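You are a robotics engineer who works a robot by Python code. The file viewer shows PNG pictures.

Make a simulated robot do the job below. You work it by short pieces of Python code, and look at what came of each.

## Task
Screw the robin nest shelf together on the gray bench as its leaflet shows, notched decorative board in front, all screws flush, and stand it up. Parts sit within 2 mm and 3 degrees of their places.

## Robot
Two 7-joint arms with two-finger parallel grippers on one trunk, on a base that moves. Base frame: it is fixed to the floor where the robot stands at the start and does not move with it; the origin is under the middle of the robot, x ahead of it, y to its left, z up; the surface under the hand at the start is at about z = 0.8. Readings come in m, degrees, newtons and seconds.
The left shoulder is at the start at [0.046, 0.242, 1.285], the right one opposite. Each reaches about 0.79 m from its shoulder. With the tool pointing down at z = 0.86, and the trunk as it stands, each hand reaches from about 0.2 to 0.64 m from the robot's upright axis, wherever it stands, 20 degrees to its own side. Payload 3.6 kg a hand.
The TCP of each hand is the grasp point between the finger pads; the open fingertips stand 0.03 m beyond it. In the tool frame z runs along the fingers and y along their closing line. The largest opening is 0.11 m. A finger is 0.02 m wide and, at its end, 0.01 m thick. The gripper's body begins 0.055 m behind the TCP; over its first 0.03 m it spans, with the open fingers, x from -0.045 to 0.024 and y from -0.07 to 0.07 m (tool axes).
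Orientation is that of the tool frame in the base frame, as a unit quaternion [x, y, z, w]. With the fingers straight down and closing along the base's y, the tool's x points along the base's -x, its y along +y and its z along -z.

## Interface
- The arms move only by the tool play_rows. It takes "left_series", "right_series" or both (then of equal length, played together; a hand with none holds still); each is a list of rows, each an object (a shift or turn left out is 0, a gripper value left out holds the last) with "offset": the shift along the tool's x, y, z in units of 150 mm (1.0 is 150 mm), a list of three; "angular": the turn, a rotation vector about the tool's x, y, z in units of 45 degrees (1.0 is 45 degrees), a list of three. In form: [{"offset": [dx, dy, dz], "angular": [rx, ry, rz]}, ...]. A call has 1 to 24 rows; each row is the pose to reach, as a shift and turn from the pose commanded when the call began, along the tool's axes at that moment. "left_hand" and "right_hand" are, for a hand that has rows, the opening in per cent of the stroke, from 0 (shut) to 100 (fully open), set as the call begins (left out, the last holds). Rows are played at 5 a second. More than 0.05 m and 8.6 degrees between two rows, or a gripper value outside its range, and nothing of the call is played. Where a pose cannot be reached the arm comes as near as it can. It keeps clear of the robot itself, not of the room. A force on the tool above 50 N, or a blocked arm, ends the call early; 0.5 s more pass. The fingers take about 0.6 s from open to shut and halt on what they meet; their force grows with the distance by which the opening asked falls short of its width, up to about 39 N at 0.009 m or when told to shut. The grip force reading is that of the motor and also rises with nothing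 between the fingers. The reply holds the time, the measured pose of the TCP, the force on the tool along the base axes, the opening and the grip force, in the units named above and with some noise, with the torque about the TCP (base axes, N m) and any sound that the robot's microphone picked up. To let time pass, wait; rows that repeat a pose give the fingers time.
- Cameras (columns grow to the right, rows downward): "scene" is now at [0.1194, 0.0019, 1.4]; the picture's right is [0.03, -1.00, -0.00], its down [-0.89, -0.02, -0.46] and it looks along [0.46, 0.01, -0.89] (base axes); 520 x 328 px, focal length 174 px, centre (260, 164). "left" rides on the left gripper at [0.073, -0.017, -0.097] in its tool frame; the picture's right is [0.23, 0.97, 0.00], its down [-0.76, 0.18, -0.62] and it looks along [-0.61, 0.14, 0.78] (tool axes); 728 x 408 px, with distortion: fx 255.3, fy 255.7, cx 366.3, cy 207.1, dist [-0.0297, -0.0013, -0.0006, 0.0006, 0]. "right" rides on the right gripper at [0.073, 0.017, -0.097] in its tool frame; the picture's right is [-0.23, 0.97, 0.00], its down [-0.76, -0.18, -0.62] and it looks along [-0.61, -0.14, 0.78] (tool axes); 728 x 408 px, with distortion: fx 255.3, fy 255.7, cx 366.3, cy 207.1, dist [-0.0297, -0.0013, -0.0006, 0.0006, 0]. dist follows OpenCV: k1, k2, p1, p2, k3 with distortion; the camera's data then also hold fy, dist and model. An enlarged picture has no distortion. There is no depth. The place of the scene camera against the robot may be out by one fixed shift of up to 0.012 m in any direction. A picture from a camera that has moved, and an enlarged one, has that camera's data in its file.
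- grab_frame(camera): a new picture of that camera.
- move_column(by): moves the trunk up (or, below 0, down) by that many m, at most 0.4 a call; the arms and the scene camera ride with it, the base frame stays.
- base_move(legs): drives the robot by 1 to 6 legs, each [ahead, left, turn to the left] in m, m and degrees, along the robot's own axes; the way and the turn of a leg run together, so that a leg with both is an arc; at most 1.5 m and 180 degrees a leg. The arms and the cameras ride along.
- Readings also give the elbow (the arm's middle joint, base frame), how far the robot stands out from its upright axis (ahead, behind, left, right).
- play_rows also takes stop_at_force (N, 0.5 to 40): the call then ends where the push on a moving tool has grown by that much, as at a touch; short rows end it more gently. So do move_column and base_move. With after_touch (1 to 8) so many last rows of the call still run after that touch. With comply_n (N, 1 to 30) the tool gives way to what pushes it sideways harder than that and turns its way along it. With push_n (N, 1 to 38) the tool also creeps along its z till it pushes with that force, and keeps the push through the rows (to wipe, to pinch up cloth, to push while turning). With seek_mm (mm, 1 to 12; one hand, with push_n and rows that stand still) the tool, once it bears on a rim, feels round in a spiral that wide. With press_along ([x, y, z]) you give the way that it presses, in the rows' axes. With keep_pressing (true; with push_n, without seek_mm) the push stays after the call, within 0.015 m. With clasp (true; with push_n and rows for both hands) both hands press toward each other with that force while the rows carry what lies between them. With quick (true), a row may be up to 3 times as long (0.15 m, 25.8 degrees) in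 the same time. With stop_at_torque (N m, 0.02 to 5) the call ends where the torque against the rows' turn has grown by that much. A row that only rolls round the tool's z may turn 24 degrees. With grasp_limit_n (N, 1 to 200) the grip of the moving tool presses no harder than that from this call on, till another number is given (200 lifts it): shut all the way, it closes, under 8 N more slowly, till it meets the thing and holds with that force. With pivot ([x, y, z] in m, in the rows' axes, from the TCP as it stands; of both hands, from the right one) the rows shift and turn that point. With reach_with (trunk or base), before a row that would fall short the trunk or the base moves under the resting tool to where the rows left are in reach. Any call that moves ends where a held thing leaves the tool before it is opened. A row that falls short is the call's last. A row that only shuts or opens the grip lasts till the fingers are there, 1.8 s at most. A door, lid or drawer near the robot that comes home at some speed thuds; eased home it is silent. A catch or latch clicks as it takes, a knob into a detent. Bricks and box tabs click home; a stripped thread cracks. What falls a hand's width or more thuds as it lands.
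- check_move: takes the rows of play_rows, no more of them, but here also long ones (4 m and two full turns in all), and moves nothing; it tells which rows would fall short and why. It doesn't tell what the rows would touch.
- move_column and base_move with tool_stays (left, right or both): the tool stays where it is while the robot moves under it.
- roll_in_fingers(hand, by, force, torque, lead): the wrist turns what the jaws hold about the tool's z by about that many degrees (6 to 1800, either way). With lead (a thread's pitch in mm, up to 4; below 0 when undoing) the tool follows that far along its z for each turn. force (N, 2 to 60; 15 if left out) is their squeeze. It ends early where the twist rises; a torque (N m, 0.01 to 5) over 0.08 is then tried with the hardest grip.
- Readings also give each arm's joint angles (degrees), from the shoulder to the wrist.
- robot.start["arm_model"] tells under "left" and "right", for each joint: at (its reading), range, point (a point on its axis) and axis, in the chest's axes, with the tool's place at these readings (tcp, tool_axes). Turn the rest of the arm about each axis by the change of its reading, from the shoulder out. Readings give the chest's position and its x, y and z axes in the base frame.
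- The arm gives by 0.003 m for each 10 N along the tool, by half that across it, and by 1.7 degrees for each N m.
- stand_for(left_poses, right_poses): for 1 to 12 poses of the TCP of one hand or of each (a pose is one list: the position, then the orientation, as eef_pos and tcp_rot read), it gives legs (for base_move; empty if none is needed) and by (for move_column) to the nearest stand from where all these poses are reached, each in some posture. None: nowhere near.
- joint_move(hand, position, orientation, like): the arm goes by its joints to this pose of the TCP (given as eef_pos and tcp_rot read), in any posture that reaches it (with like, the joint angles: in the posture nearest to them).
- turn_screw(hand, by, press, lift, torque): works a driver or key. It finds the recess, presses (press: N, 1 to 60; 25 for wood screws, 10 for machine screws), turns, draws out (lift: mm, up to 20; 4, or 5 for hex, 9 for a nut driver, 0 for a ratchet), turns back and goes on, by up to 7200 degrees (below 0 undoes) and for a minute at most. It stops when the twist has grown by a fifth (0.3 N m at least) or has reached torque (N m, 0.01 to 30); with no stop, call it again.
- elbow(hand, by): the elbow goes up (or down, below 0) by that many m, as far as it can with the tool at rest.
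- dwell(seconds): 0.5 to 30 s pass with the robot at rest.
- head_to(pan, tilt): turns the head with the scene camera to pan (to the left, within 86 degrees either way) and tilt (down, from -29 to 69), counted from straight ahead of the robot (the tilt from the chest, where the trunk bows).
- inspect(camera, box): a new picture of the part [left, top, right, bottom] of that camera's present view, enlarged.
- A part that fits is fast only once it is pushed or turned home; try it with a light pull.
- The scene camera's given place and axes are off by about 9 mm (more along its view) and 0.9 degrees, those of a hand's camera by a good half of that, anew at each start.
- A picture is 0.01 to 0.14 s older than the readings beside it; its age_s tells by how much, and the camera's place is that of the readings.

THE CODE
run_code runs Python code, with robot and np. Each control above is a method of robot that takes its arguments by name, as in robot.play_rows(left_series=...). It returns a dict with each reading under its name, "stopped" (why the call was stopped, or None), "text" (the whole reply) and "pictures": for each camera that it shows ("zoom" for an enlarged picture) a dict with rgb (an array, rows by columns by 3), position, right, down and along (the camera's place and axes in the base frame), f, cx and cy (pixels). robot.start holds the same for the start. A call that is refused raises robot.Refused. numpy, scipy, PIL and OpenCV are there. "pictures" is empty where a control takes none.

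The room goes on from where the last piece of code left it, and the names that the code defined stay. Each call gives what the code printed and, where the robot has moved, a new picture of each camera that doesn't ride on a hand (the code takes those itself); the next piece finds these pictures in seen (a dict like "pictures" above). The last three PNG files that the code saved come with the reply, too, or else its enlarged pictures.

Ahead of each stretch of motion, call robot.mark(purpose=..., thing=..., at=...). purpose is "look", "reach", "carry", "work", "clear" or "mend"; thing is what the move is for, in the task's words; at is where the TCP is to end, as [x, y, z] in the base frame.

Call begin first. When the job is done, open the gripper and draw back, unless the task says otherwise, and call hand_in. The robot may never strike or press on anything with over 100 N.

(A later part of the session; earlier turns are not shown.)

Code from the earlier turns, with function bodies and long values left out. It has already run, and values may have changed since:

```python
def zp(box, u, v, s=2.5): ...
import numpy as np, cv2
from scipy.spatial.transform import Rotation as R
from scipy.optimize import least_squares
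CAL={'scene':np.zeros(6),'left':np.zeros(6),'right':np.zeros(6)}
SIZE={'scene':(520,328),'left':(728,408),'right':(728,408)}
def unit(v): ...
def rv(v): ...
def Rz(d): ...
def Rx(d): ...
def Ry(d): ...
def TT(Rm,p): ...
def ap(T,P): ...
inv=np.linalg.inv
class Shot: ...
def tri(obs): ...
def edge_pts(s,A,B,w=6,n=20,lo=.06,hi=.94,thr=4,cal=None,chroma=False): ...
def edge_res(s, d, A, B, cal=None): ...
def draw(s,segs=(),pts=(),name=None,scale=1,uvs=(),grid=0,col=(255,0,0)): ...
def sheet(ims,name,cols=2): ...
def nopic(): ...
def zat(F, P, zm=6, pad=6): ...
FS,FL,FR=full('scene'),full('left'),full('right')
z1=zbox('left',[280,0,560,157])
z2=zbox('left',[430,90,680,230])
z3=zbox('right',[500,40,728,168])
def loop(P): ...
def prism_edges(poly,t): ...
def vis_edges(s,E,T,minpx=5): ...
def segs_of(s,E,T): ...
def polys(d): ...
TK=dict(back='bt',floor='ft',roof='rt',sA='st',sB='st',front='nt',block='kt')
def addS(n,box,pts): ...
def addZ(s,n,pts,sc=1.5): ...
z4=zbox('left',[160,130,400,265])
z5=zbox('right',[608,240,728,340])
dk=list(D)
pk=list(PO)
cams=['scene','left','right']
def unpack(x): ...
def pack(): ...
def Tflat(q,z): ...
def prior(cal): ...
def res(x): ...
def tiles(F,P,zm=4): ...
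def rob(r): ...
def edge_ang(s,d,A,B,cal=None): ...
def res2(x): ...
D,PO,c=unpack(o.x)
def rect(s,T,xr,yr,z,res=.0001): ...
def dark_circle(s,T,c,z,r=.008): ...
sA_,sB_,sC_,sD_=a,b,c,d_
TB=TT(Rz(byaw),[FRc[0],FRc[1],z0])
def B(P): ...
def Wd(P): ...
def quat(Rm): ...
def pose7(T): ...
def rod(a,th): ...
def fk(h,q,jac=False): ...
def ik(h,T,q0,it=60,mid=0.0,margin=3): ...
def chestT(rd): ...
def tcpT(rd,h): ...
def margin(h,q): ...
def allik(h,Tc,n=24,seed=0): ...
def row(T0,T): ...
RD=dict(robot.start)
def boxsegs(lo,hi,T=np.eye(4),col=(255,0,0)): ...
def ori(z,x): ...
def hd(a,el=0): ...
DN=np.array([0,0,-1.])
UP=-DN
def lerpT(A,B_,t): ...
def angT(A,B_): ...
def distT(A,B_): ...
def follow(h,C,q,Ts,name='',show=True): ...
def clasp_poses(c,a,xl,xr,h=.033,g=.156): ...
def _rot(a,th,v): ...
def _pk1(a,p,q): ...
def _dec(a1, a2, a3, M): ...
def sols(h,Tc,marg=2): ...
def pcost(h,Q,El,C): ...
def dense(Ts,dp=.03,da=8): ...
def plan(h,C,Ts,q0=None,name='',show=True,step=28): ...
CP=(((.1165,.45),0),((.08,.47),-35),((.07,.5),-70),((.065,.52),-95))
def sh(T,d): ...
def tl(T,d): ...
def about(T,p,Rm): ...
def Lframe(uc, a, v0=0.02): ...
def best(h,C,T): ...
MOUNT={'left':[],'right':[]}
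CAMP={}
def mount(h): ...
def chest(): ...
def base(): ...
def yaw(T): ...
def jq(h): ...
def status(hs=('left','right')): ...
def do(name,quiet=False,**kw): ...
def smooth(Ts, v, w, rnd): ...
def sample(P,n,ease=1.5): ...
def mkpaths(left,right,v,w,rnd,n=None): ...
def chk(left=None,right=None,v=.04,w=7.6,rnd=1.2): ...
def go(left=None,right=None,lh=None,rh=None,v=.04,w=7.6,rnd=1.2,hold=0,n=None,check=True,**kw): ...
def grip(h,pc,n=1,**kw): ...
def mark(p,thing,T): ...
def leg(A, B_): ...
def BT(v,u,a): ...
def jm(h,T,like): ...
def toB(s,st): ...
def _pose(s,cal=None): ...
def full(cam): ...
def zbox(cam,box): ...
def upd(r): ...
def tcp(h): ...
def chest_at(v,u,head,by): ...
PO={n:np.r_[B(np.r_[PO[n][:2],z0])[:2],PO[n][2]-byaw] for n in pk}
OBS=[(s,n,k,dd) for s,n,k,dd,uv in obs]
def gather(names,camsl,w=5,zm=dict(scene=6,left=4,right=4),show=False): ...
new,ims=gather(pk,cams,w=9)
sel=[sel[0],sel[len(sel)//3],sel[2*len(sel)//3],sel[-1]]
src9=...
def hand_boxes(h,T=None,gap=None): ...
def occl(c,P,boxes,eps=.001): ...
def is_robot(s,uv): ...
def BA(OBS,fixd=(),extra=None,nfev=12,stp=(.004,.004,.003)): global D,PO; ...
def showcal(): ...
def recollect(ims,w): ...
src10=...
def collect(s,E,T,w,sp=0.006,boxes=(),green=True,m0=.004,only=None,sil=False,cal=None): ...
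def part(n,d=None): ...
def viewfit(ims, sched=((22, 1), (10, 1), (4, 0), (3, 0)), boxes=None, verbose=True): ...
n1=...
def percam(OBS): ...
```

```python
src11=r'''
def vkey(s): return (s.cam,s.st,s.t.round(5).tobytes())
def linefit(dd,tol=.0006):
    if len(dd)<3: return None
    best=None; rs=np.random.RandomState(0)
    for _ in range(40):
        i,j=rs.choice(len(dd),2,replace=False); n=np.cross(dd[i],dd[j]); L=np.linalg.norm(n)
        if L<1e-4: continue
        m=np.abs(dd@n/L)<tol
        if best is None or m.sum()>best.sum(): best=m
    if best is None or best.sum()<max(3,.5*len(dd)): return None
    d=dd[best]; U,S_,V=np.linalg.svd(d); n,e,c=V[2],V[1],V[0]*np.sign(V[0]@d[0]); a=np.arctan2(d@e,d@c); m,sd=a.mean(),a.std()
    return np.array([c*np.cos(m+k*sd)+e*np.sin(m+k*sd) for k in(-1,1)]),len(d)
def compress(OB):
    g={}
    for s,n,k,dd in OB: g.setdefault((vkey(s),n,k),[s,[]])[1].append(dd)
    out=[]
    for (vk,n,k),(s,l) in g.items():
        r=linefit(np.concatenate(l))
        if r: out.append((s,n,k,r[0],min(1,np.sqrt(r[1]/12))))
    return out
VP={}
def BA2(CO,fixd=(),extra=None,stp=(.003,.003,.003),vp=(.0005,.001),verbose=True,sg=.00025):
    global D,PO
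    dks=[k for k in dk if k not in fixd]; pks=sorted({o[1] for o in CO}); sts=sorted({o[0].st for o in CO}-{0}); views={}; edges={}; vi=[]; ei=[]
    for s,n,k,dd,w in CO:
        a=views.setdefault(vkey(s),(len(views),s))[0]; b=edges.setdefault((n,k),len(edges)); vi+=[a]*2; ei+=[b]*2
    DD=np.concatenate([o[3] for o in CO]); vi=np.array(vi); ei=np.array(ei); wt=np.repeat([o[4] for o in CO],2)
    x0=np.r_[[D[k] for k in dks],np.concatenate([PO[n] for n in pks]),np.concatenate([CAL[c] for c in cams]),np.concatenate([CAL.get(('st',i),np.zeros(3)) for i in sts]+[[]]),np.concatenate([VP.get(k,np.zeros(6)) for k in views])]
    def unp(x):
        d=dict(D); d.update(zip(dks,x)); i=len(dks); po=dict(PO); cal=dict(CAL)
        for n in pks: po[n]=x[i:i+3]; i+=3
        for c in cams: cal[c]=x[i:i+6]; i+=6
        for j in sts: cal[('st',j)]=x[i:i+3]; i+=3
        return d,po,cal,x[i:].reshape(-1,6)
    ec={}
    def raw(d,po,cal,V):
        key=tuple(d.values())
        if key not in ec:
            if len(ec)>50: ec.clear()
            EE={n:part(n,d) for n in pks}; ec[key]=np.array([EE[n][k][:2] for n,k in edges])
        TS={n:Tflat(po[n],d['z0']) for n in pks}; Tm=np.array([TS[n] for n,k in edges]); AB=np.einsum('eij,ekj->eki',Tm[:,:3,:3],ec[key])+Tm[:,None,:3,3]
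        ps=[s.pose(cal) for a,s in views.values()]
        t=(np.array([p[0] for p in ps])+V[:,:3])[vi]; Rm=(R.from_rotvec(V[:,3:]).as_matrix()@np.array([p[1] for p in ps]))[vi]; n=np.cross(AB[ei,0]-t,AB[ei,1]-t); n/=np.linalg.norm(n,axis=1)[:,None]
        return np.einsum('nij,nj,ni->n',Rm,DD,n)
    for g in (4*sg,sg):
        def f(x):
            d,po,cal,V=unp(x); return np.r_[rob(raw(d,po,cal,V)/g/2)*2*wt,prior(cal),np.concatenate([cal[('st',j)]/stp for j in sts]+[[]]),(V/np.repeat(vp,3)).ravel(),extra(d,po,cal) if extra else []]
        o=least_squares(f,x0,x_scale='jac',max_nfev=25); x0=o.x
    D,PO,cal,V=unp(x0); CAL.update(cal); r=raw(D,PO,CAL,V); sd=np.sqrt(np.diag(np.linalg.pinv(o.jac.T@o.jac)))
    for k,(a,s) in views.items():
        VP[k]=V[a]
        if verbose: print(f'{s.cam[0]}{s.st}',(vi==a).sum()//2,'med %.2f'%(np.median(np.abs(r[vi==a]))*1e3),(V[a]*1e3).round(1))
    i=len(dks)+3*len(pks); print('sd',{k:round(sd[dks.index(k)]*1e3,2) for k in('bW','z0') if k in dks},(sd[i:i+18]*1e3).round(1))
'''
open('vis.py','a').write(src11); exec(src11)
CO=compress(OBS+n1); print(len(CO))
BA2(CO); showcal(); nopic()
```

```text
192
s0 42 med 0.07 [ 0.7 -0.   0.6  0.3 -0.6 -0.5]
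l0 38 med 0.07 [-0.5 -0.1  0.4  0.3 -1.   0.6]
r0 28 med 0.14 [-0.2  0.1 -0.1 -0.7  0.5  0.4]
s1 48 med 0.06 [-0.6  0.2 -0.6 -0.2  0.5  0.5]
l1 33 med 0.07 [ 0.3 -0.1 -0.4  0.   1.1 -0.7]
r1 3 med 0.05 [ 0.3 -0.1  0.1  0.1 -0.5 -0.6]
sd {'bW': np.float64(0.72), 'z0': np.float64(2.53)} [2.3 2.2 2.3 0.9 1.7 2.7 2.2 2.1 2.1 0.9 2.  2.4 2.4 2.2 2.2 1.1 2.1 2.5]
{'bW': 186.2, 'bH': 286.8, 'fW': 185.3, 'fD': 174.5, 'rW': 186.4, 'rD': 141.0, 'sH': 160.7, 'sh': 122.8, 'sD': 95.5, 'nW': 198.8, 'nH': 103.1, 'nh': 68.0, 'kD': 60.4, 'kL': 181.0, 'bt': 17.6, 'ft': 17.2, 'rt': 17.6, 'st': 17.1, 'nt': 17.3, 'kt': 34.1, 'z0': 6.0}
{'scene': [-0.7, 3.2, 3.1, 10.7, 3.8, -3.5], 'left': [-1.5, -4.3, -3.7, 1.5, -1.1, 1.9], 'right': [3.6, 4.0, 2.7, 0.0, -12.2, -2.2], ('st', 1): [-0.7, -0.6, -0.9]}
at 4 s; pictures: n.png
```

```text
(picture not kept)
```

```python
src12=r'''
_sols0=globals().get('_sols0',sols); BR={'left':0,'right':0}
def sols(h,Tc,marg=2):
    Q,E=_sols0(h,Tc,marg)
    if BR[h]: m=Q[:,5]*BR[h]>-15; return Q[m],E[m]
    return Q,E
def jpath(h,q0,q1,C=None,tip=.03,n=9):
    C=chest() if C is None else C
    for t in np.linspace(0,1,n):
        T,P=fk(h,np.array(q0)*(1-t)+np.array(q1)*t); T=C@T; print('  ',ap(T,[0,0,tip]).round(2),'z',T[:3,2].round(2),'wr',ap(C,P[5]).round(2),'el',ap(C,P[3]).round(2))
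'''
open('kin.py','a').write(src12); exec(src12)
C1=chest(); C2=chest_at(-.25,.5,10,-.1); C3=chest_at(-.45,.55,0,-.1); C4=chest_at(-.19,.7,70,-.1); C5=chest_at(-.28,.47,0,0)
for br in (1,-1):
    BR['right']=br; print('branch',br)
    p=plan('right',C1,[clasp_poses(c,a,90,90,h=h_)[1] for (c,a),h_ in zip((CP[0],)+CP,(.13,.04,.04,.04,.04))],name='clasp90')
    if p is not None: jpath('right',jq('right'),p[0],n=7)
    Bp=TT(ori(DN,hd(0)),[.385,.43,.04]); Bs=TT(ori(hd(25),UP),[.29,.53,.09])
    plan('right',C2,[sh(Bp,[-.1,0,.1]),Bp,sh(lerpT(Bp,Bs,.3),[0,0,.07]),Bs,tl(Bs,[0,0,-.06])],name='B')
    for xf in (0,180):
        Fp=TT(ori(hd(0,-65),hd(xf)),[.485,.235,.05]); plan('right',C2,[tl(Bs,[0,0,-.06]),sh(Fp,[-.05,0,.1]),Fp,sh(Fp,[-.03,.12,0]),sh(Fp,[-.26,.12,0])],name=f'floor {xf}')
    for xg in (90,-90):
        Fg=TT(ori(hd(0),hd(xg)),[-.035,.355,.015]); Fs=TT(ori(hd(0),UP),[.075,.3,.095]); plan('right',C3,[tl(Fg,[0,0,-.08]),Fg,sh(Fg,[0,0,.05]),sh(Fs,[0,0,.03]),Fs,tl(Fs,[0,0,-.07])],name=f'fl grip {xg}')
    Dv=TT(ori(DN,hd(180)),[.585,.82,.2]); plan('right',C4,[sh(Dv,[-.3,0,.2]),sh(Dv,[0,0,.13]),Dv],name='driver')
    for xs in (180,270,90):
        Pk=TT(ori(DN,hd(xs)),[.3,.1,.25]); plan('right',C5,[Pk,sh(Pk,[0,.05,.2]),TT(Pk[:3,:3],[.2,.3,.43]),TT(Pk[:3,:3],[.09,.3,.43])],name=f'v screw {xs}')
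BR['right']=0
```

```text
branch 1
clasp90      r [  99   32 -104   96 -118   91  -58] -> [  79   -3 -106  105 -143   98   83] cost 12 marg 20 elb [-0.05  0.07  0.39] [-0.03  0.26  0.28] wr(ch) [ 0.24  0.08 -0.13]
   [-0.22 -0.1   0.15] z [ 0. -0. -1.] wr [-0.22 -0.09  0.37] el [-0.04  0.13  0.3 ]
   [-0.28 -0.1   0.34] z [-0.54 -0.16 -0.83] wr [-0.16 -0.07  0.52] el [-0.04  0.11  0.34]
   [-0.3   0.01  0.54] z [-0.9  -0.08 -0.43] wr [-0.1   0.03  0.63] el [-0.04  0.11  0.36]
   [-0.24  0.23  0.62] z [-0.94  0.3  -0.17] wr [-0.03  0.16  0.66] el [-0.04  0.1   0.38]
   [-0.11  0.42  0.53] z [-0.67  0.66 -0.34] wr [0.04 0.28 0.6 ] el [-0.04  0.1   0.39]
   [0.03 0.45 0.3 ] z [-0.3   0.56 -0.78] wr [0.09 0.33 0.47] el [-0.04  0.09  0.39]
   [0.12 0.29 0.1 ] z [-0. -0. -1.] wr [0.12 0.29 0.32] el [-0.05  0.07  0.39]
B            r [ 57  20 -40  92 156 161 -18] -> [ 50  35 -96 109 100  82  83] cost 50 marg 3 elb [0.11 0.23 0.22] [0.06 0.15 0.19] wr(ch) [ 0.29 -0.13 -0.27]
floor 0      r [ -4   3 -23 109 125  12  46] -> [ 11  -1  -6 122 130 124 -30] cost 10084 marg 2 elb [-0.18  0.27  0.08] [-0.1   0.29  0.08] wr(ch) [ 0.34 -0.21 -0.13]
floor 180    r [  -8  -11  -13  109 -141   10  -58] -> [  97   46 -125  122 -161   76  -96] cost 43 marg 3 elb [-0.21  0.33  0.09] [0.12 0.11 0.37] wr(ch) [ 0.34 -0.21 -0.13]
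fl grip 90   r [-17  32 -41 110  62  60   9] -> [-14  11  -6 118 120  13  61] cost 4 marg 26 elb [-0.48  0.16  0.14] [-0.47  0.25  0.1 ] wr(ch) [ 0.26 -0.25 -0.27]
fl grip -90  r [ -32    0   -8  111   11   25 -118] -> [ -14   -4    4  118 -137    9  -49] cost 75 marg 8 elb [-0.56  0.31  0.14] [-0.47  0.33  0.1 ] wr(ch) [ 0.26 -0.25 -0.27]
driver       r [108 -19  56 125  -3 150  72] -> [ 92  25  84  63  60 117 123] cost 27 marg 4 elb [0.09 0.99 0.46] [0.3  0.88 0.37] wr(ch) [ 0.33 -0.69  0.04]
v screw 180  r [  81   40  -74   58 -138  110  160] -> [ 114   45  -89  119 -110  118 -144] cost 10422 marg 4 elb [0.02 0.05 0.44] [-0.01  0.03  0.58] wr(ch) [ 0.34 -0.17  0.15]
v screw 270  r [  86   41  -85   58 -128  104   74] -> [ 104   44  -77  119 -121  130  121] cost 5 marg 25 elb [0.02 0.05 0.46] [0.   0.03 0.54] wr(ch) [ 0.34 -0.17  0.15]
v screw 90   r [  86   41  -85   58 -128  104 -106] -> [ 104   44  -77  119 -121  130  -59] cost 5 marg 25 elb [0.02 0.05 0.46] [0.   0.03 0.54] wr(ch) [ 0.34 -0.17  0.15]
branch -1
clasp90      r [ 110   28 -120   96  120  -76  169] -> [  56   -1  -87  105   95 -129  -34] cost 20459 marg 2 elb [-0.05  0.09  0.44] [-0.09  0.25  0.19] wr(ch) [ 0.24  0.08 -0.13]
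   [-0.22 -0.1   0.15] z [ 0. -0. -1.] wr [-0.22 -0.09  0.37] el [-0.04  0.13  0.3 ]
   [-0.24 -0.21  0.41] z [-0.38 -0.7  -0.61] wr [-0.16 -0.06  0.54] el [-0.03  0.12  0.35]
   [-0.2  -0.12  0.74] z [-0.47 -0.81  0.36] wr [-0.1   0.06  0.66] el [-0.03  0.11  0.38]
   [-0.09  0.21  0.89] z [-0.24 -0.02  0.97] wr [-0.04  0.21  0.68] el [-0.03  0.12  0.41]
   [0.05 0.52 0.72] z [0.13 0.84 0.52] wr [0.03 0.33 0.6 ] el [-0.03  0.11  0.42]
   [0.15 0.55 0.36] z [ 0.28  0.82 -0.5 ] wr [0.09 0.37 0.47] el [-0.04  0.1   0.43]
   [0.12 0.29 0.1 ] z [-0.  0. -1.] wr [0.12 0.29 0.32] el [-0.05  0.09  0.44]
B            r [  88   34  -87   92  115 -106  -78] -> [  58   34 -106  109  -26  -90  -42] cost 12 marg 35 elb [0.15 0.17 0.35] [0.09 0.16 0.21] wr(ch) [ 0.29 -0.13 -0.27]
floor 0      r [ 47  35 -92 109 -35 -80 -52] -> [ 55  51 -75 122  63 -99 -70] cost 13 marg 22 elb [0.05 0.15 0.18] [0.06 0.08 0.25] wr(ch) [ 0.34 -0.21 -0.13]
floor 180    r [ -7  -9 -14 109  30  -8 142] -> [  44   49  -62  122   63 -105  106] cost 18 marg 14 elb [-0.21  0.32  0.09] [0.04 0.09 0.22] wr(ch) [ 0.34 -0.21 -0.13]
fl grip 90   r [   8   45  -76  110  -58  -91 -129] -> [  0  43 -37 118 -55 -53 -67] cost 3 marg 26 elb [-0.37  0.11  0.15] [-0.39  0.11  0.15] wr(ch) [ 0.26 -0.25 -0.27]
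fl grip -90  r [  22   45  -93  111  -46 -105   58] -> [  59   55 -111  118  -25 -101  -28] cost 4 marg 26 elb [-0.33  0.11  0.16] [-0.23  0.07  0.26] wr(ch) [ 0.26 -0.25 -0.27]
driver       r [ 106  -18   53  125  -53 -156   20] -> [  94   25   86   63  -45 -115   20] cost 25 marg 5 elb [0.09 0.99 0.45] [0.3  0.88 0.38] wr(ch) [ 0.33 -0.69  0.04]
v screw 180  r [  81   40  -74   58  113 -110   52] -> [ 111   44  -85  119  151 -122  118] cost 14 marg 13 elb [0.02 0.05 0.44] [-0.    0.03  0.57] wr(ch) [ 0.34 -0.17  0.15]
v screw 270  r [  81   40  -74   58  113 -110  -38] -> [ 111   44  -85  119  151 -122   28] cost 14 marg 13 elb [0.02 0.05 0.44] [-0.    0.03  0.57] wr(ch) [ 0.34 -0.17  0.15]
v screw 90   r [  93   41 -101   58  125  -96  136] -> [ 152   32 -136  119  153  -78  170] cost 68 marg 2 elb [0.02 0.05 0.49] [-0.07  0.08  0.72] wr(ch) [ 0.34 -0.17  0.15]
at 4 s; pictures: none, as the robot has not moved
```

```python
from scipy.optimize import minimize
BR['right']=-1
Tr0=clasp_poses((.1165,.45),0,90,270,h=.12,g=.162)[1]
p=plan('right',C1,[Tr0]+[clasp_poses(c,a,90,270)[1] for c,a in CP],name='c270'); qT=p[0]; q0=jq('right')
def tp(h,a,b,C,n=8): return np.array([C@fk(h,a*(1-t)+b*t)[0] for t in np.linspace(0,1,n)])
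def cost(q):
    c=0
    for a,b in((q0,q),(q,qT)):
        T=tp('right',a,b,C1); P=T[:,:3,3]; L=np.linspace(P[0],P[-1],len(P)); dev=np.linalg.norm(P-L,axis=1).max()
        c+=np.linalg.norm(np.diff(P,axis=0),axis=1).sum()+30*max(0,dev-.11)+((a-b)**2).sum()/1e5
        tip=P+T[:,:3,2]*.03; need=np.where((tip[:,1]<.1)&(tip[:,0]>-.1),.27,.085); c+=30*np.maximum(0,need-tip[:,2]).sum()+30*max(0,min(P[0,2],P[-1,2])-.02-P[:,2].min())
    return c+max(0,15-margin('right',q))*.1
best_=min([minimize(cost,np.array(s,float),method='Powell',options=dict(maxfev=1500)) for s in([20,30,0,100,70,0,0],[40,25,10,80,70,20,0])],key=lambda o:o.fun)
qV=best_.x; print(qV.round(0),best_.fun); jpath('right',q0,qV,n=6); print(); jpath('right',qV,qT,n=6)
```

```text
c270         r [  79   33  -79   95  111 -112    2] -> [  61   -1  -93  104   94 -119  144] cost 9 marg 22 elb [-0.07  0.07  0.31] [-0.07  0.25  0.21] wr(ch) [ 0.25  0.08 -0.14]
[-29.  -8.  -9. 129. -71. 149.   2.] 8.240578292286381
   [-0.22 -0.1   0.15] z [ 0. -0. -1.] wr [-0.22 -0.09  0.37] el [-0.04  0.13  0.3 ]
   [-0.3  -0.06  0.21] z [-0.64  0.   -0.77] wr [-0.16 -0.07  0.38] el [-0.08  0.15  0.21]
   [-0.31 -0.01  0.29] z [-0.97 -0.02 -0.23] wr [-0.1  -0.01  0.34] el [-0.16  0.18  0.13]
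   [-0.28  0.07  0.33] z [-0.95 -0.03  0.32] wr [-0.07  0.08  0.26] el [-0.26  0.22  0.09]
   [-0.26  0.17  0.32] z [-0.71 -0.02  0.71] wr [-0.11  0.18  0.17] el [-0.37  0.26  0.09]
   [-0.29  0.29  0.32] z [-0.43 -0.    0.9 ] wr [-0.19  0.29  0.12] el [-0.48  0.3   0.13]

   [-0.29  0.29  0.32] z [-0.43 -0.    0.9 ] wr [-0.19  0.29  0.12] el [-0.48  0.3   0.13]
   [-0.13  0.32  0.36] z [-0.14 -0.05  0.99] wr [-0.1   0.33  0.15] el [-0.38  0.25  0.09]
   [0.04 0.41 0.38] z [0.37 0.25 0.89] wr [-0.04  0.36  0.18] el [-0.27  0.2   0.09]
   [0.13 0.54 0.27] z [0.57 0.78 0.26] wr [0.01 0.37 0.22] el [-0.17  0.15  0.13]
   [0.14 0.5  0.11] z [ 0.34  0.69 -0.64] wr [0.06 0.35 0.25] el [-0.1   0.11  0.21]
   [0.12 0.29 0.09] z [ 0.  0. -1.] wr [0.12 0.29 0.31] el [-0.07  0.07  0.31]
at 4 s; pictures: none, as the robot has not moved
```

```python
def cost(q,det=False):
    c=0; info=[]
    for a,b in((q0,q),(q,qT)):
        T=tp('right',a,b,C1,6); P=T[:,:3,3]; L=np.linspace(P[0],P[-1],len(P)); dev=np.linalg.norm(P-L,axis=1).max()
        ln=np.linalg.norm(np.diff(P,axis=0),axis=1).sum(); c+=ln+10*max(0,dev-.15); info+=[ln,dev]
        tip=P+T[:,:3,2]*.03; need=np.where((tip[:,1]<.08)&(tip[:,0]>-.05),.27,.085); c+=10*np.maximum(0,need-tip[:,2]).sum()+10*max(0,min(P[0,2],P[-1,2])-.03-P[:,2].min())
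    return (c,np.round(info,2)) if det else c
o=minimize(lambda q:cost(np.r_[q,2]),[30,35,10,90,80,0.],method='SLSQP',bounds=[(0,90),(5,80),(-40,60),(30,130),(30,140),(-60,60)],options=dict(maxiter=60,eps=.5,ftol=1e-7))
rs=np.random.RandomState(0); qV=np.r_[o.x,2]; cb=cost(qV)
for i in range(1500):
    q=qV+np.r_[rs.randn(6)*rs.choice([3,10]),0]; q[5]=np.clip(q[5],-60,60)
    if margin('right',q)>15 and (c:=cost(q))<cb: qV,cb=q,c
print(qV.round(0),cost(qV,1)); jpath('right',q0,qV,n=6); print(); jpath('right',qV,qT,n=6)
```

```text
[ 10.   6. -16. 129. -33.  60.   2.] (np.float64(2.8246883120956845), array([0.76, 0.23, 0.64, 0.22]))
   [-0.22 -0.1   0.15] z [ 0. -0. -1.] wr [-0.22 -0.09  0.37] el [-0.04  0.13  0.3 ]
   [-0.32 -0.09  0.26] z [-0.68 -0.12 -0.73] wr [-0.17 -0.07  0.42] el [-0.06  0.14  0.24]
   [-0.31 -0.05  0.41] z [-0.98 -0.18 -0.09] wr [-0.1  -0.01  0.43] el [-0.1   0.15  0.19]
   [-0.22  0.05  0.51] z [-0.83 -0.11  0.54] wr [-0.04  0.07  0.39] el [-0.15  0.17  0.14]
   [-0.11  0.19  0.52] z [-0.44  0.08  0.9 ] wr [-0.02  0.17  0.32] el [-0.21  0.19  0.11]
   [-0.06  0.34  0.45] z [-0.04  0.32  0.95] wr [-0.05  0.27  0.24] el [-0.28  0.21  0.09]

   [-0.06  0.34  0.45] z [-0.04  0.32  0.95] wr [-0.05  0.27  0.24] el [-0.28  0.21  0.09]
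   [0.06 0.39 0.45] z [0.34 0.39 0.86] wr [-0.01  0.31  0.26] el [-0.22  0.18  0.11]
   [0.15 0.48 0.37] z [0.6  0.68 0.43] wr [0.02 0.33 0.28] el [-0.16  0.15  0.14]
   [0.17 0.52 0.23] z [ 0.57  0.78 -0.24] wr [0.05 0.34 0.28] el [-0.11  0.12  0.19]
   [0.15 0.44 0.11] z [ 0.32  0.49 -0.81] wr [0.08 0.33 0.29] el [-0.08  0.09  0.25]
   [0.12 0.29 0.09] z [ 0.  0. -1.] wr [0.12 0.29 0.31] el [-0.07  0.07  0.31]
at 4 s; pictures: none, as the robot has not moved
```

```python
BR['right']=1
Tr0=clasp_poses((.1165,.45),0,90,90,h=.12,g=.162)[1]
p=plan('right',C1,[Tr0]+[clasp_poses(c,a,90,90)[1] for c,a in CP],name='c90'); qT=p[0]
best_=[]
for s0 in ([45,20,0,75,-35,125,-20],[55,25,20,60,-20,130,-10]):
    qV=np.array(s0,float); cb=cost(qV)
    for i in range(1200):
        q=qV+np.r_[rs.randn(6)*rs.choice([2,8]),0]
        if margin('right',q)>15 and (c:=cost(q))<cb: qV,cb=q,c
    best_.append((cb,qV)); print(qV.round(0),cost(qV,1))
qV=min(best_,key=lambda b:b[0])[1]; jpath('right',q0,qV,n=6); print(); jpath('right',qV,qT,n=6)
mid=TT(ori(DN,hd(150)),[-.02,.12,.17])
print(chk(right=[mid,Tr0]+[clasp_poses(c,a,90,90)[1] for c,a in CP]))
```

```text
c90          r [ 100   32 -107   95 -116   87  -57] -> [  79   -4 -108  104 -142   95   85] cost 12 marg 19 elb [-0.05  0.07  0.39] [-0.03  0.26  0.29] wr(ch) [ 0.25  0.08 -0.14]
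[ 35.  40.   5. 129. -54. 149. -20.] (np.float64(1.0814946630941669), array([0.5 , 0.15, 0.58, 0.15]))
[ 39.  38.   4. 129. -58. 149. -10.] (np.float64(1.079280750412578), array([0.51, 0.15, 0.57, 0.15]))
   [-0.22 -0.1   0.15] z [ 0. -0. -1.] wr [-0.22 -0.09  0.37] el [-0.04  0.13  0.3 ]
   [-0.31 -0.09  0.24] z [-0.42 -0.   -0.91] wr [-0.21 -0.09  0.44] el [-0.06  0.1   0.27]
   [-0.35 -0.04  0.34] z [-0.73  0.05 -0.68] wr [-0.19 -0.06  0.49] el [-0.09  0.08  0.25]
   [-0.33  0.03  0.42] z [-0.89  0.17 -0.43] wr [-0.14 -0.01  0.51] el [-0.12  0.06  0.23]
   [-0.29  0.11  0.44] z [-0.93  0.3  -0.23] wr [-0.08  0.04  0.49] el [-0.15  0.04  0.21]
   [-0.24  0.19  0.41] z [-0.91  0.39 -0.14] wr [-0.04  0.1   0.44] el [-0.19  0.03  0.2 ]

   [-0.24  0.19  0.41] z [-0.91  0.39 -0.14] wr [-0.04  0.1   0.44] el [-0.19  0.03  0.2 ]
   [-0.17  0.28  0.39] z [-0.85  0.5  -0.2 ] wr [0.01 0.17 0.43] el [-0.14  0.04  0.23]
   [-0.11  0.36  0.33] z [-0.74  0.56 -0.38] wr [0.05 0.24 0.42] el [-0.11  0.05  0.26]
   [-0.05  0.4   0.24] z [-0.57  0.51 -0.65] wr [0.07 0.29 0.39] el [-0.08  0.06  0.3 ]
   [0.03 0.38 0.15] z [-0.31  0.32 -0.89] wr [0.09 0.31 0.35] el [-0.06  0.06  0.35]
   [0.12 0.29 0.09] z [-0.  0. -1.] wr [0.12 0.29 0.31] el [-0.05  0.07  0.39]
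right hand would fall short: row 7, 8, 9, 10, 11, 12, 13, 14, 15, 16, 17, 18, 19, 20, 21, 22, 23, 24 (row 7: joint 2, 3 at its end (1 is at the shoulder); short by 0.005 m and 1.0 degrees; another posture of the arm reaches the last pose; with reach_with the robot looks for a place from which the rows are in reach)
at 4 s; pictures: scene
```

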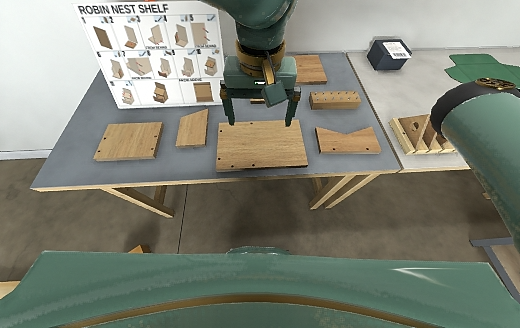

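```python
def pose_of(n): return Tflat(PO[n],D['z0'])
cb_=ap(pose_of('back'),[D['bH']/2,0,0]); print(cb_,PO['back'])
Tl0,Tr0=clasp_poses(cb_[:2],0,90,90,h=.14,g=D['bH']/2+.016)
mark('reach','back board',Tl0); go(left=[Tl0]); status(['left'])
mark('reach','back board',Tr0)
try: jm('right',Tr0,qT)
except robot.Refused as e: print('refused',e)
status()
sheet([full('left').rgb,full('right').rgb],'z2.png')
```

```text
[0.1151 0.446  0.006 ] [  0.1153   0.5894 -90.0608]
[play_rows] t=6.8   left joints allow a turn about the tool's z of: [190.0, -180.0]
l p [0.1166 0.6055 0.1391] z [-0.003 -0.    -1.   ] x [ 0.004  1.    -0.   ] F [-0.4 -0.7  0.3] M [-0.02 -0.02  0.  ] gap 0.1101 0.1 q [ 96  39 -99 104 115 -96  10]
l p [0.1165 0.6055 0.1393] z [-0.001 -0.002 -1.   ] x [ 0.003  1.    -0.002] F [-0.2  0.2 -0.3] M [-0.    0.01  0.  ] gap 0.1101 0.1 q [ 96  39 -99 105 115 -97  10]
r p [0.1151 0.2866 0.1389] z [ 0.002 -0.004 -1.   ] x [-0.004  1.    -0.004] F [0.1 0.  0.2] M [ 0.   -0.02  0.01] gap 0.11 0.0 q [ 102   33 -107   97 -115   89  -58]
at 14 s; pictures: scene, z2.png
```

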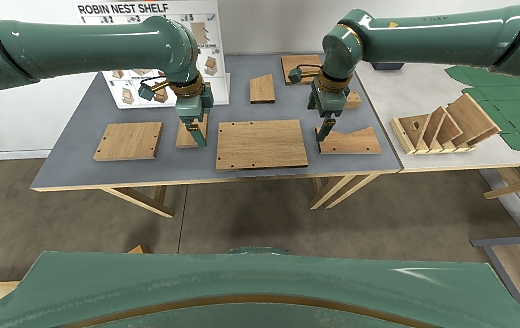

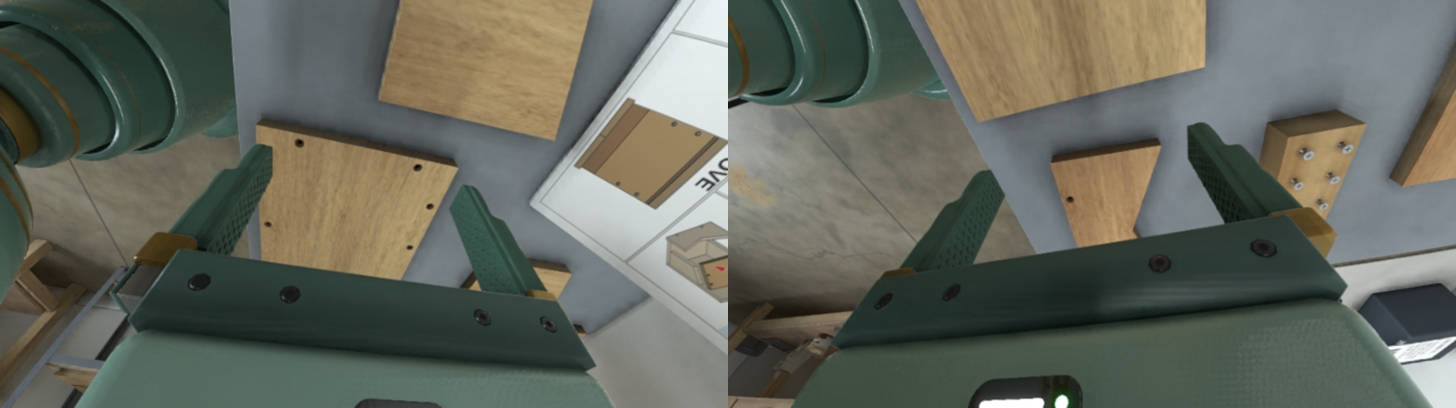

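```python
def snap(names,camsl,zm=dict(scene=6,left=3,right=3)):
    pl=polys(D); out={}
    for c in camsl:
        F=full(c); t,Rm=F.pose(); out[c]=[]
        for n in names:
            T=pose_of(n); b=n.split('#')[0]; P=ap(T,[np.r_[q,z] for q in pl[b] for z in (0,D[TK[b]])]); P=np.concatenate([np.linspace(P[i],P[j],6) for i in range(len(P)) for j in range(i)])
            P=P[((P-t)@Rm[:,2])>.05]
            if len(P):
                uv=F.proj(P); W,H=SIZE[c]; P=P[(uv>0).all(1)&(uv<[W,H]).all(1)]
            if len(P): P=P[~occl(t,P,hand_boxes('left')+hand_boxes('right'))]
            if len(P)>3: out[c]+=[(s,n) for s in tiles(F,P,zm[c])]
    return out
def addviews(names,camsl,**k):
    global CO
    sn=snap(names,camsl)
    for c in camsl:
        if sn[c]: CO+=compress(viewfit(sn[c],**k))
    return sn
sn=addviews(pk,cams); BA2(CO,stp=(.001,.001,.001)); showcal()
Fl,Fr=full('left'),full('right')
def overlay(F,names): return draw(F,sum([segs_of(F,part(n),pose_of(n)) for n in names],[]))
# trunk outline check
th=np.linspace(0,2*np.pi,25); sg=[]
for zz,rr in((.6,.12),(.8,.12),(1.0,.12)):
    c=ap(base(),np.c_[rr*np.cos(th),rr*np.sin(th),np.full(25,zz)]); sg+=[(c[i],c[i+1],(255,255,0)) for i in range(24)]
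sheet([draw(F,sum([segs_of(F,part(n),pose_of(n)) for n in pk],[])+sg) for F in (Fl,Fr)],'z1.png')
```

```text
scene 973 med 0.10 inl 0.94 [-1.2  5.   2.3 11.2  3.9 -4.1]
left 338 med 0.39 inl 0.91 [ 0.6 -9.2 -6.5 -3.1 -5.4 -1.4]
right 246 med 0.20 inl 0.96 [  7.6   1.4   0.8   5.6 -10.6  -3.1]
s0 42 med 0.08 [ 1.   0.1  0.3  0.2 -0.4 -0.1]
l0 38 med 0.06 [-0.7  0.   0.2  0.5  0.1  0.9]
r0 28 med 0.12 [-0.5  0.  -0.3 -1.2 -0.7  0.3]
s1 48 med 0.06 [ 0.  -0.1 -0.5  0.1  0.4  0. ]
l1 33 med 0.09 [ 0.6 -0.2 -0.2  0.8  1.9 -1.2]
r1 3 med 0.10 [ 0.5 -0.2  0.2  0.1 -0.8 -1. ]
s1 41 med 0.07 [-1.1  0.2  0.2 -0.2 -0.1  0.1]
l1 15 med 0.19 [-0.1  0.1  0.1 -2.   1.2  0.1]
r1 19 med 0.09 [ 0.2 -0.   0.1  1.5 -0.8  0.5]
sd {'bW': np.float64(0.23), 'z0': np.float64(2.09)} [0.7 1.1 1.9 0.7 0.9 1.2 0.5 1.4 1.6 0.7 1.  1.1 0.6 1.4 1.7 0.9 0.9 1.1]
{'bW': 185.1, 'bH': 285.1, 'fW': 184.4, 'fD': 173.4, 'rW': 185.0, 'rD': 140.1, 'sH': 159.9, 'sh': 122.1, 'sD': 94.9, 'nW': 197.8, 'nH': 102.6, 'nh': 67.7, 'kD': 60.0, 'kL': 180.1, 'bt': 17.4, 'ft': 17.3, 'rt': 17.5, 'st': 17.0, 'nt': 17.2, 'kt': 33.9, 'z0': 8.1}
{'scene': [-0.3, 4.9, 3.7, 11.4, 5.9, -1.3], 'left': [-2.2, -6.0, -4.8, 0.2, -3.9, 3.0], 'right': [4.9, 2.9, 1.4, 1.9, -12.7, -0.3], ('st', 1): [0.5, -0.9, -0.2]}
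at 14 s; pictures: z1.png
```

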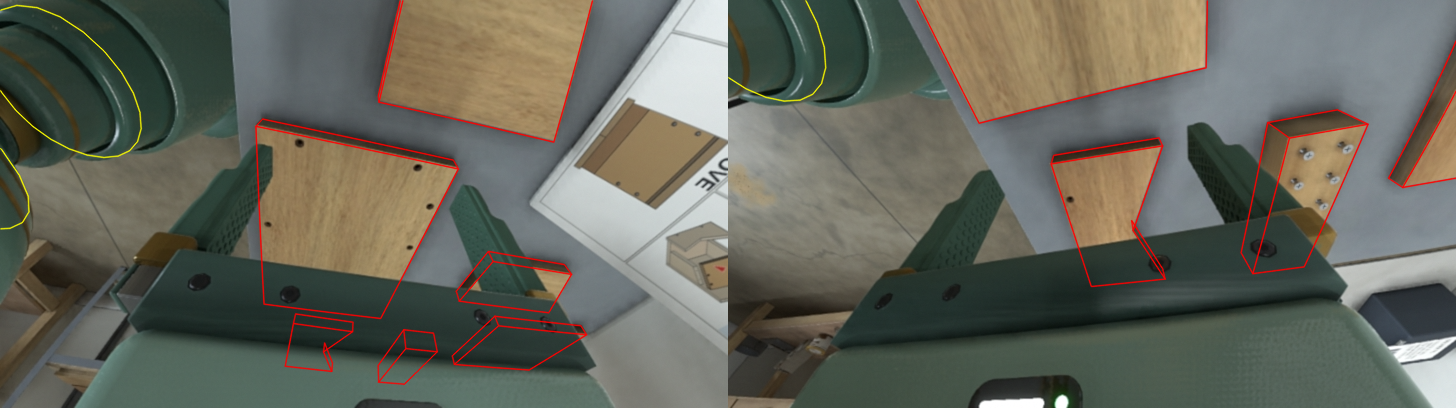

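```python
def finger_segs(h,T=None):
    T=tcp(h) if T is None else T; g=RD[h+'_finger_gap']/2
    return boxsegs([-.01,g,-.045],[.01,g+.01,.03],T,(255,255,0))+boxsegs([-.01,-g-.01,-.045],[.01,-g,.03],T,(255,255,0))
Fs=full('scene'); ims_=[]
for h in ('left','right'):
    for y in (-.06,.06):
        s=zat(Fs,ap(tcp(h),[0,y,.01]),zm=12); ims_.append(draw(s,finger_segs(h),scale=1.3))
sheet(ims_,'z1.png'); ims_=[]
for h,F in(('left',Fl),('right',Fr)):
    for y in (-.06,.06):
        s=zat(F,ap(tcp(h),[0,y,.015]),zm=6); ims_.append(draw(s,finger_segs(h,TT(F.R,F.t)@inv(mount(h)))))
sheet(ims_,'z2.png')
```

```text
at 14 s; pictures: z1.png, z2.png
```

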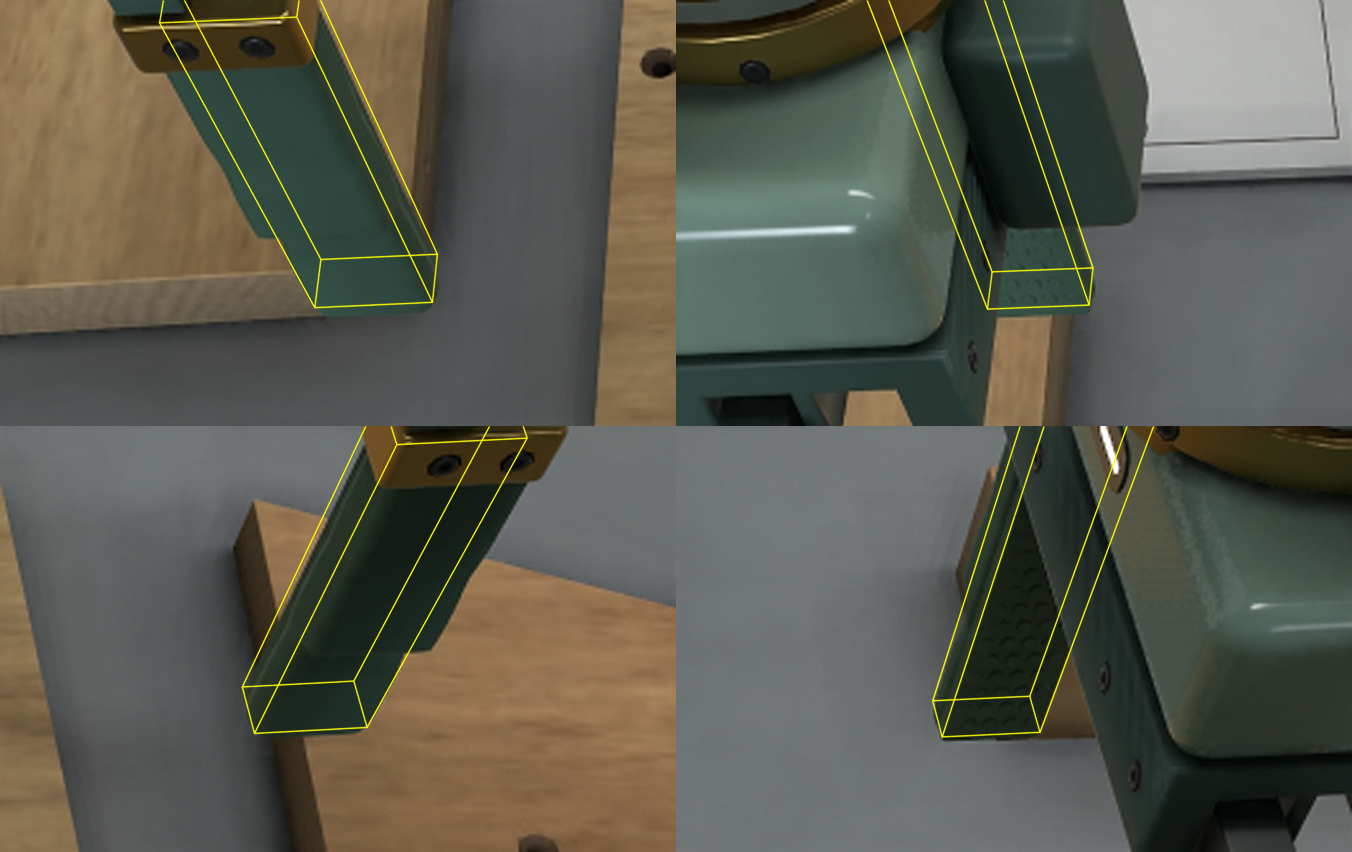

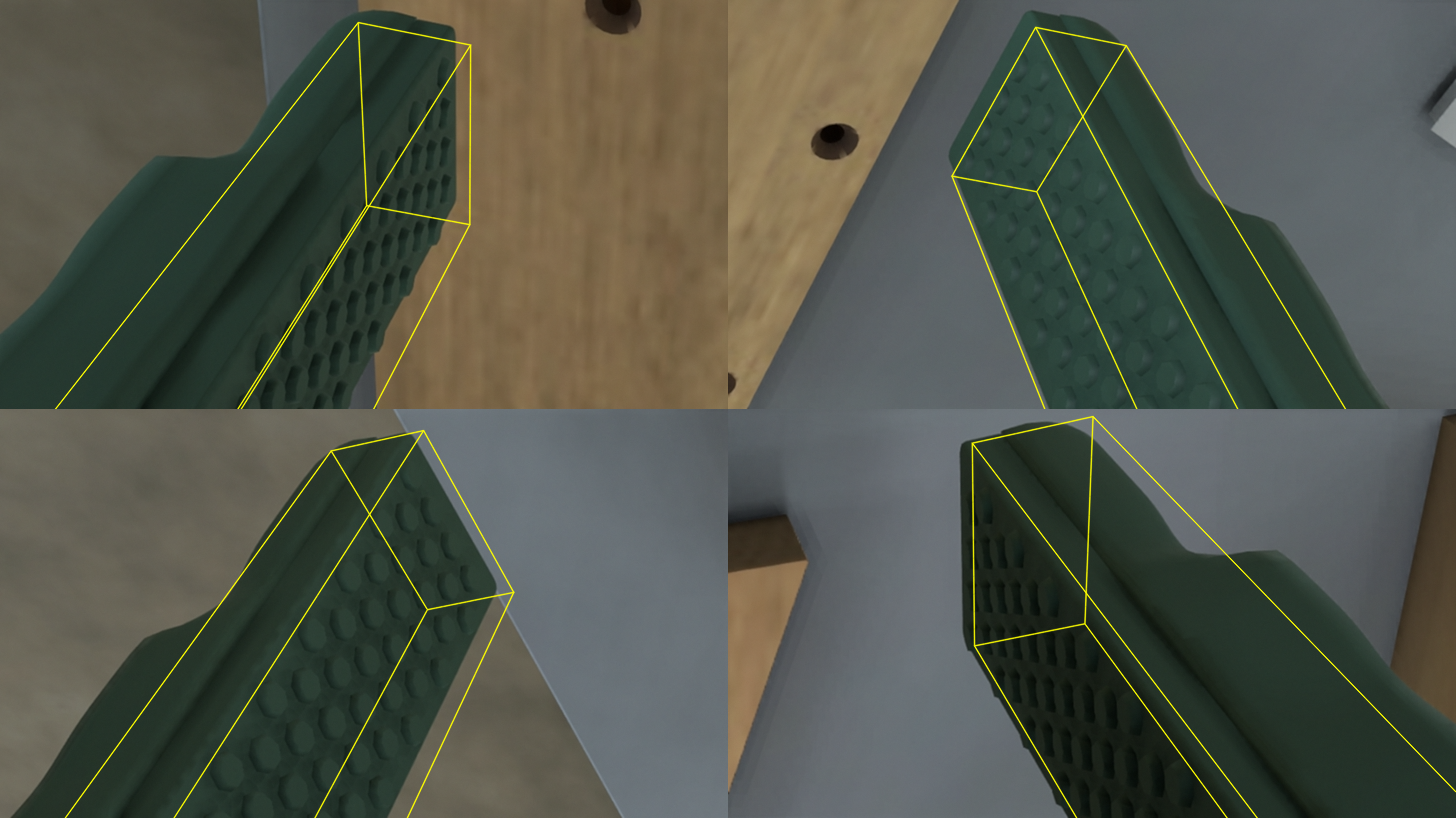

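```python
FP=[]
for h,F,pts in(('left',Fl,{-1:[(455,27),(456,204)],1:[(305,9),(218,158)]}),('right',Fr,{-1:[(412,24),(499,179)],1:[(232,34),(235,239)]})):
    for sy,qs in pts.items():
        s=zat(F,ap(tcp(h),[0,sy*.06,.015]),zm=6)
        for x,q in zip((.01,-.01),qs): FP.append((h,s.norm(q)[0],np.array([x,sy*.055,.03])))
def extra(d,po,cal):
    out=[]
    for h,dd,P in FP:
        M=MM[h]@TT(rv(cal[h][3:]),cal[h][:3]); Q=ap(inv(M),P); out+=list(np.cross(Q,dd)/.0004)
    return np.array(out)
MM={h:mount(h) for h in MOUNT}
BA2(CO,stp=(.001,.001,.001),extra=extra); showcal(); print((extra(D,PO,CAL)*.4).round(1)); print(PO)
for h in MM: M=MM[h]@TT(rv(CAL[h][3:]),CAL[h][:3]); print(h,M[:3,3],M[:3,2],len(MOUNT[h]),np.array(MOUNT[h])[:,:3,3].std(0))
nopic()
```

```text
s0 42 med 0.08 [ 1.   0.3  0.2  0.2 -0.3 -0.1]
l0 38 med 0.06 [-0.8 -0.5 -0.1  0.1  0.3  0.8]
r0 28 med 0.11 [-0.3  0.3 -0.2 -1.2 -0.7  0.2]
s1 48 med 0.06 [ 0.  -0.2 -0.4  0.1  0.4 -0. ]
l1 33 med 0.10 [ 0.4 -1.1 -0.4  0.4  2.1 -1.4]
r1 3 med 0.11 [ 0.6 -0.3  0.3  0.2 -1.  -1.3]
s1 41 med 0.08 [-1.   0.2  0.2 -0.2 -0.2  0.1]
l1 15 med 0.20 [ 0.2  1.1  0.  -1.6  1.1  0. ]
r1 19 med 0.08 [-0.1  0.2  0.4  1.5 -0.7  0.3]
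sd {'bW': np.float64(0.19), 'z0': np.float64(0.46)} [0.5 0.5 0.6 0.7 0.8 1.  0.2 0.2 0.4 0.7 0.8 0.9 0.2 0.2 0.4 0.9 0.8 0.9]
{'bW': 184.8, 'bH': 284.8, 'fW': 184.2, 'fD': 173.2, 'rW': 184.7, 'rD': 139.9, 'sH': 159.7, 'sh': 121.9, 'sD': 94.7, 'nW': 197.6, 'nH': 102.4, 'nh': 67.6, 'kD': 60.0, 'kL': 179.9, 'bt': 17.4, 'ft': 17.3, 'rt': 17.4, 'st': 17.0, 'nt': 17.2, 'kt': 33.8, 'z0': 8.8}
{'scene': [-1.1, 3.5, 4.4, 11.3, 6.9, 0.3], 'left': [-1.3, -4.5, -4.1, 0.0, -4.8, 4.4], 'right': [6.2, 3.0, 1.3, 1.9, -13.6, 1.1], ('st', 1): [0.5, -0.2, -0.2]}
[ 0.  -0.4 -0.1  0.5 -0.4  0.1  0.1  0.3 -0.   0.3 -0.1 -0.1 -0.2 -0.  -0.1  0.4 -0.4  0.1 -0.1  0.2  0.1 -0.3  0.1  0.1]
{'back': array([  0.1155,   0.5868, -90.2832]), 'floor': array([  0.5025,   0.3185, -90.331 ]), 'roof': array([ 0.0838,  0.8804, -0.2327]), 'sA': array([0.12  , 0.6286, 0.7118]), 'sB': array([ 0.3095,  0.3763, -0.9999]), 'front': array([ 0.063 ,  0.1527, -3.0342]), 'block': array([ 0.2647,  0.0588, -1.139 ])}
left [ 0.0792 -0.0194 -0.0968] [-0.6084  0.1365  0.7818] 5 [0.0008 0.0006 0.0009]
right [ 0.0673  0.0219 -0.0979] [-0.6013 -0.1555  0.7837] 5 [0.0006 0.0006 0.0011]
at 14 s; pictures: n.png
```

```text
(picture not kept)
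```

```python
hz=D['z0']; a=sA_.hit(np.array((85,170))/1.4,hz); b=sB_.hit(np.array((1166-728,319))/1.4,hz); print(a,b,sC_.hit(np.array((343,661-459))/1.4,hz))
e=unit(a-b); dy=np.degrees(np.arctan2(-e[0],e[1])); Tn=TT(Rz(dy),b); Tni=inv(Tn); print(dy)
seen_ids=set()
for s in [o[0] for o in CO]+[FS,FL,FR,z1,z2,z3,z4,z5,sA_,sB_,sC_,sD_,Fl,Fr,Fs]+list(CAMP.values()):
    if id(s) in seen_ids: continue
    seen_ids.add(id(s)); s.t=ap(Tni,s.t); s.R=Tni[:3,:3]@s.R
TB=TB@Tn; TBi=inv(TB); z0=TB[2,3]; PO={n:np.r_[ap(Tni,np.r_[PO[n][:2],hz])[:2],PO[n][2]-dy] for n in PO}; D['z0']=0.; VP.clear(); CAL[('st',1)]*=0
pl=polys(D)
for n in pk: print(n,ap(pose_of(n),[np.r_[q,0] for q in pl[n]])[:,:2].round(3).tolist())
print('leaflet',[sD_.hit((np.array(q)-[728,459])/1.4,0).round(3) for q in((941,822),(1300,884),(1345,760))]); print('stand',[z5.hit(np.array(q)/1.5,0).round(3) for q in [(756,319),(882,229)]])
cb_=ap(pose_of('back'),[D['bH']/2,0,0])[:2]; print(cb_)
Tl1,Tr1=clasp_poses(cb_,PO['back'][2]+90,90,90,h=.035,g=D['bH']/2+.0145)
print(Tl1[:3,3],Tr1[:3,3])
mark('reach','back board',Tl1)
go(left=[sh(Tl1,[0,0,.05]),Tl1],right=[sh(Tr1,[0,0,.05]),Tr1],v=.025); status()
sheet([full('left').rgb,full('right').rgb],'z2.png')
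```

```text
[0.002  1.1388 0.0088] [-0.0025  0.0034  0.0088] [ 0.6346 -0.0003  0.0088]
-0.22605246778883223
back [[0.023, 0.584], [0.023, 0.299], [0.208, 0.299], [0.208, 0.584]]
floor [[0.412, 0.317], [0.411, 0.144], [0.595, 0.144], [0.596, 0.317]]
roof [[0.083, 0.785], [0.223, 0.785], [0.223, 0.97], [0.083, 0.97]]
sA [[0.12, 0.626], [0.28, 0.628], [0.24, 0.722], [0.118, 0.72]]
sB [[0.31, 0.374], [0.47, 0.372], [0.434, 0.467], [0.312, 0.469]]
front [[0.06, 0.051], [0.162, 0.046], [0.132, 0.146], [0.172, 0.243], [0.07, 0.248]]
block [[0.267, 0.056], [0.327, 0.056], [0.33, 0.235], [0.27, 0.236]]
leaflet [array([0.314, 0.975, 0.   ]), array([0.315, 0.554, 0.   ]), array([0.507, 0.554, 0.   ])]
stand [array([0.618, 0.669, 0.   ]), array([0.548, 0.666, 0.   ])]
[0.1156 0.4415]
[0.1157 0.5984 0.035 ] [0.1154 0.2846 0.035 ]
[play_rows] t=16.3   left joints allow a turn about the tool's z of: [180.0, -170.0] | right joints allow a turn about the tool's z of: [250.0, -120.0]
l p [0.1139 0.5994 0.0353] z [-0.003 -0.    -1.   ] x [-0.001  1.    -0.   ] F [-0.4  0.   0.7] M [-0.    0.01 -0.01] gap 0.1101 0.0 q [  84   36 -100   98  101  -88    6]
r p [0.1149 0.2851 0.0368] z [-0.003  0.005 -1.   ] x [0.005 1.    0.005] F [1.2 0.3 0.7] M [-0.01 -0.01 -0.04] gap 0.11 0.0 q [  91   30 -109   91 -120   80  -54]
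at 16 s; pictures: scene, z2.png
```

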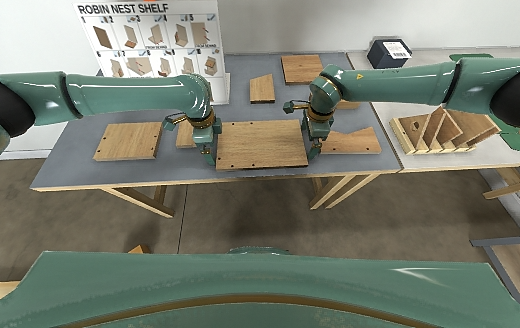

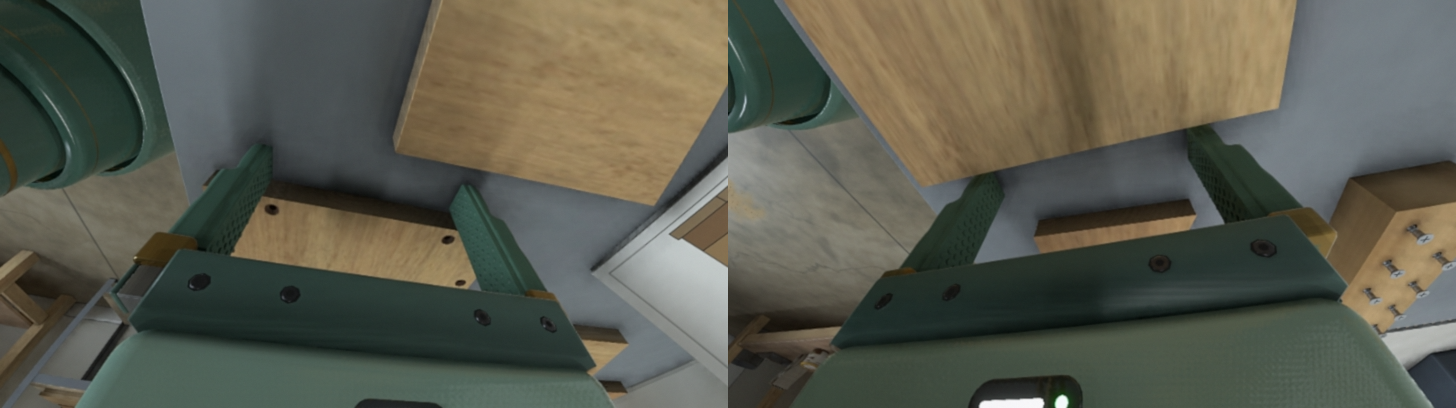

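```python
way=[((.1156,.4415),0),((.095,.443),-20),((.08,.446),-40),((.072,.46),-60),((.069,.483),-75),((.068,.51),-90)]
Tl,Tr=tcp('left'),tcp('right'); mid=(Tl[:3,3]+Tr[:3,3])/2
O=[TT(Rz(a),[c[0]+mid[0]-.1156,c[1]+mid[1]-.4415,mid[2]]) for c,a in way]
Os=sample(smooth(O,.04,6,1),18)+[O[-1]]
def prow(Th,O0,O1):
    Ra=Th[:3,:3]; return {'offset':(Ra.T@(O1[:3,3]-O0[:3,3])/.15).tolist(),'angular':(Ra.T@R.from_matrix(O1[:3,:3]@O0[:3,:3].T).as_rotvec()/np.radians(45)).tolist()}
print(robot.check_move(left_series=[row(Tl,o@inv(O[0])@Tl) for o in Os],right_series=[row(Tr,o@inv(O[0])@Tr) for o in Os])['text'])
mark('work','back board',O[-1]@inv(O[0])@Tl)
still=[{'offset':[0,0,0],'angular':[0,0,0]}]*3
r=do('play_rows',left_series=still,right_series=still,clasp=True,push_n=10,pivot=ap(inv(Tr),mid).tolist()); status()
```

```text
every row is in reach
[play_rows] t=17.1   left joints allow a turn about the tool's z of: [180.0, -170.0] | right joints allow a turn about the tool's z of: [250.0, -120.0]
l p [0.1136 0.5941 0.0358] z [-0.005  0.007 -1.   ] x [0.005 1.    0.007] F [-1.6 12.1  3.4] M [ 0.19  0.02 -0.23] gap 0.1101 0.0 q [  84   35 -100   98  101  -88    6]
r p [0.1163 0.2892 0.0357] z [-0.003 -0.003 -1.   ] x [ 0.005  1.    -0.003] F [  0.3 -11.1  -0.6] M [-0.19 -0.02  0.23] gap 0.1099 0.1 q [  91   29 -109   90 -120   80  -54]
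at 17 s; pictures: scene
```

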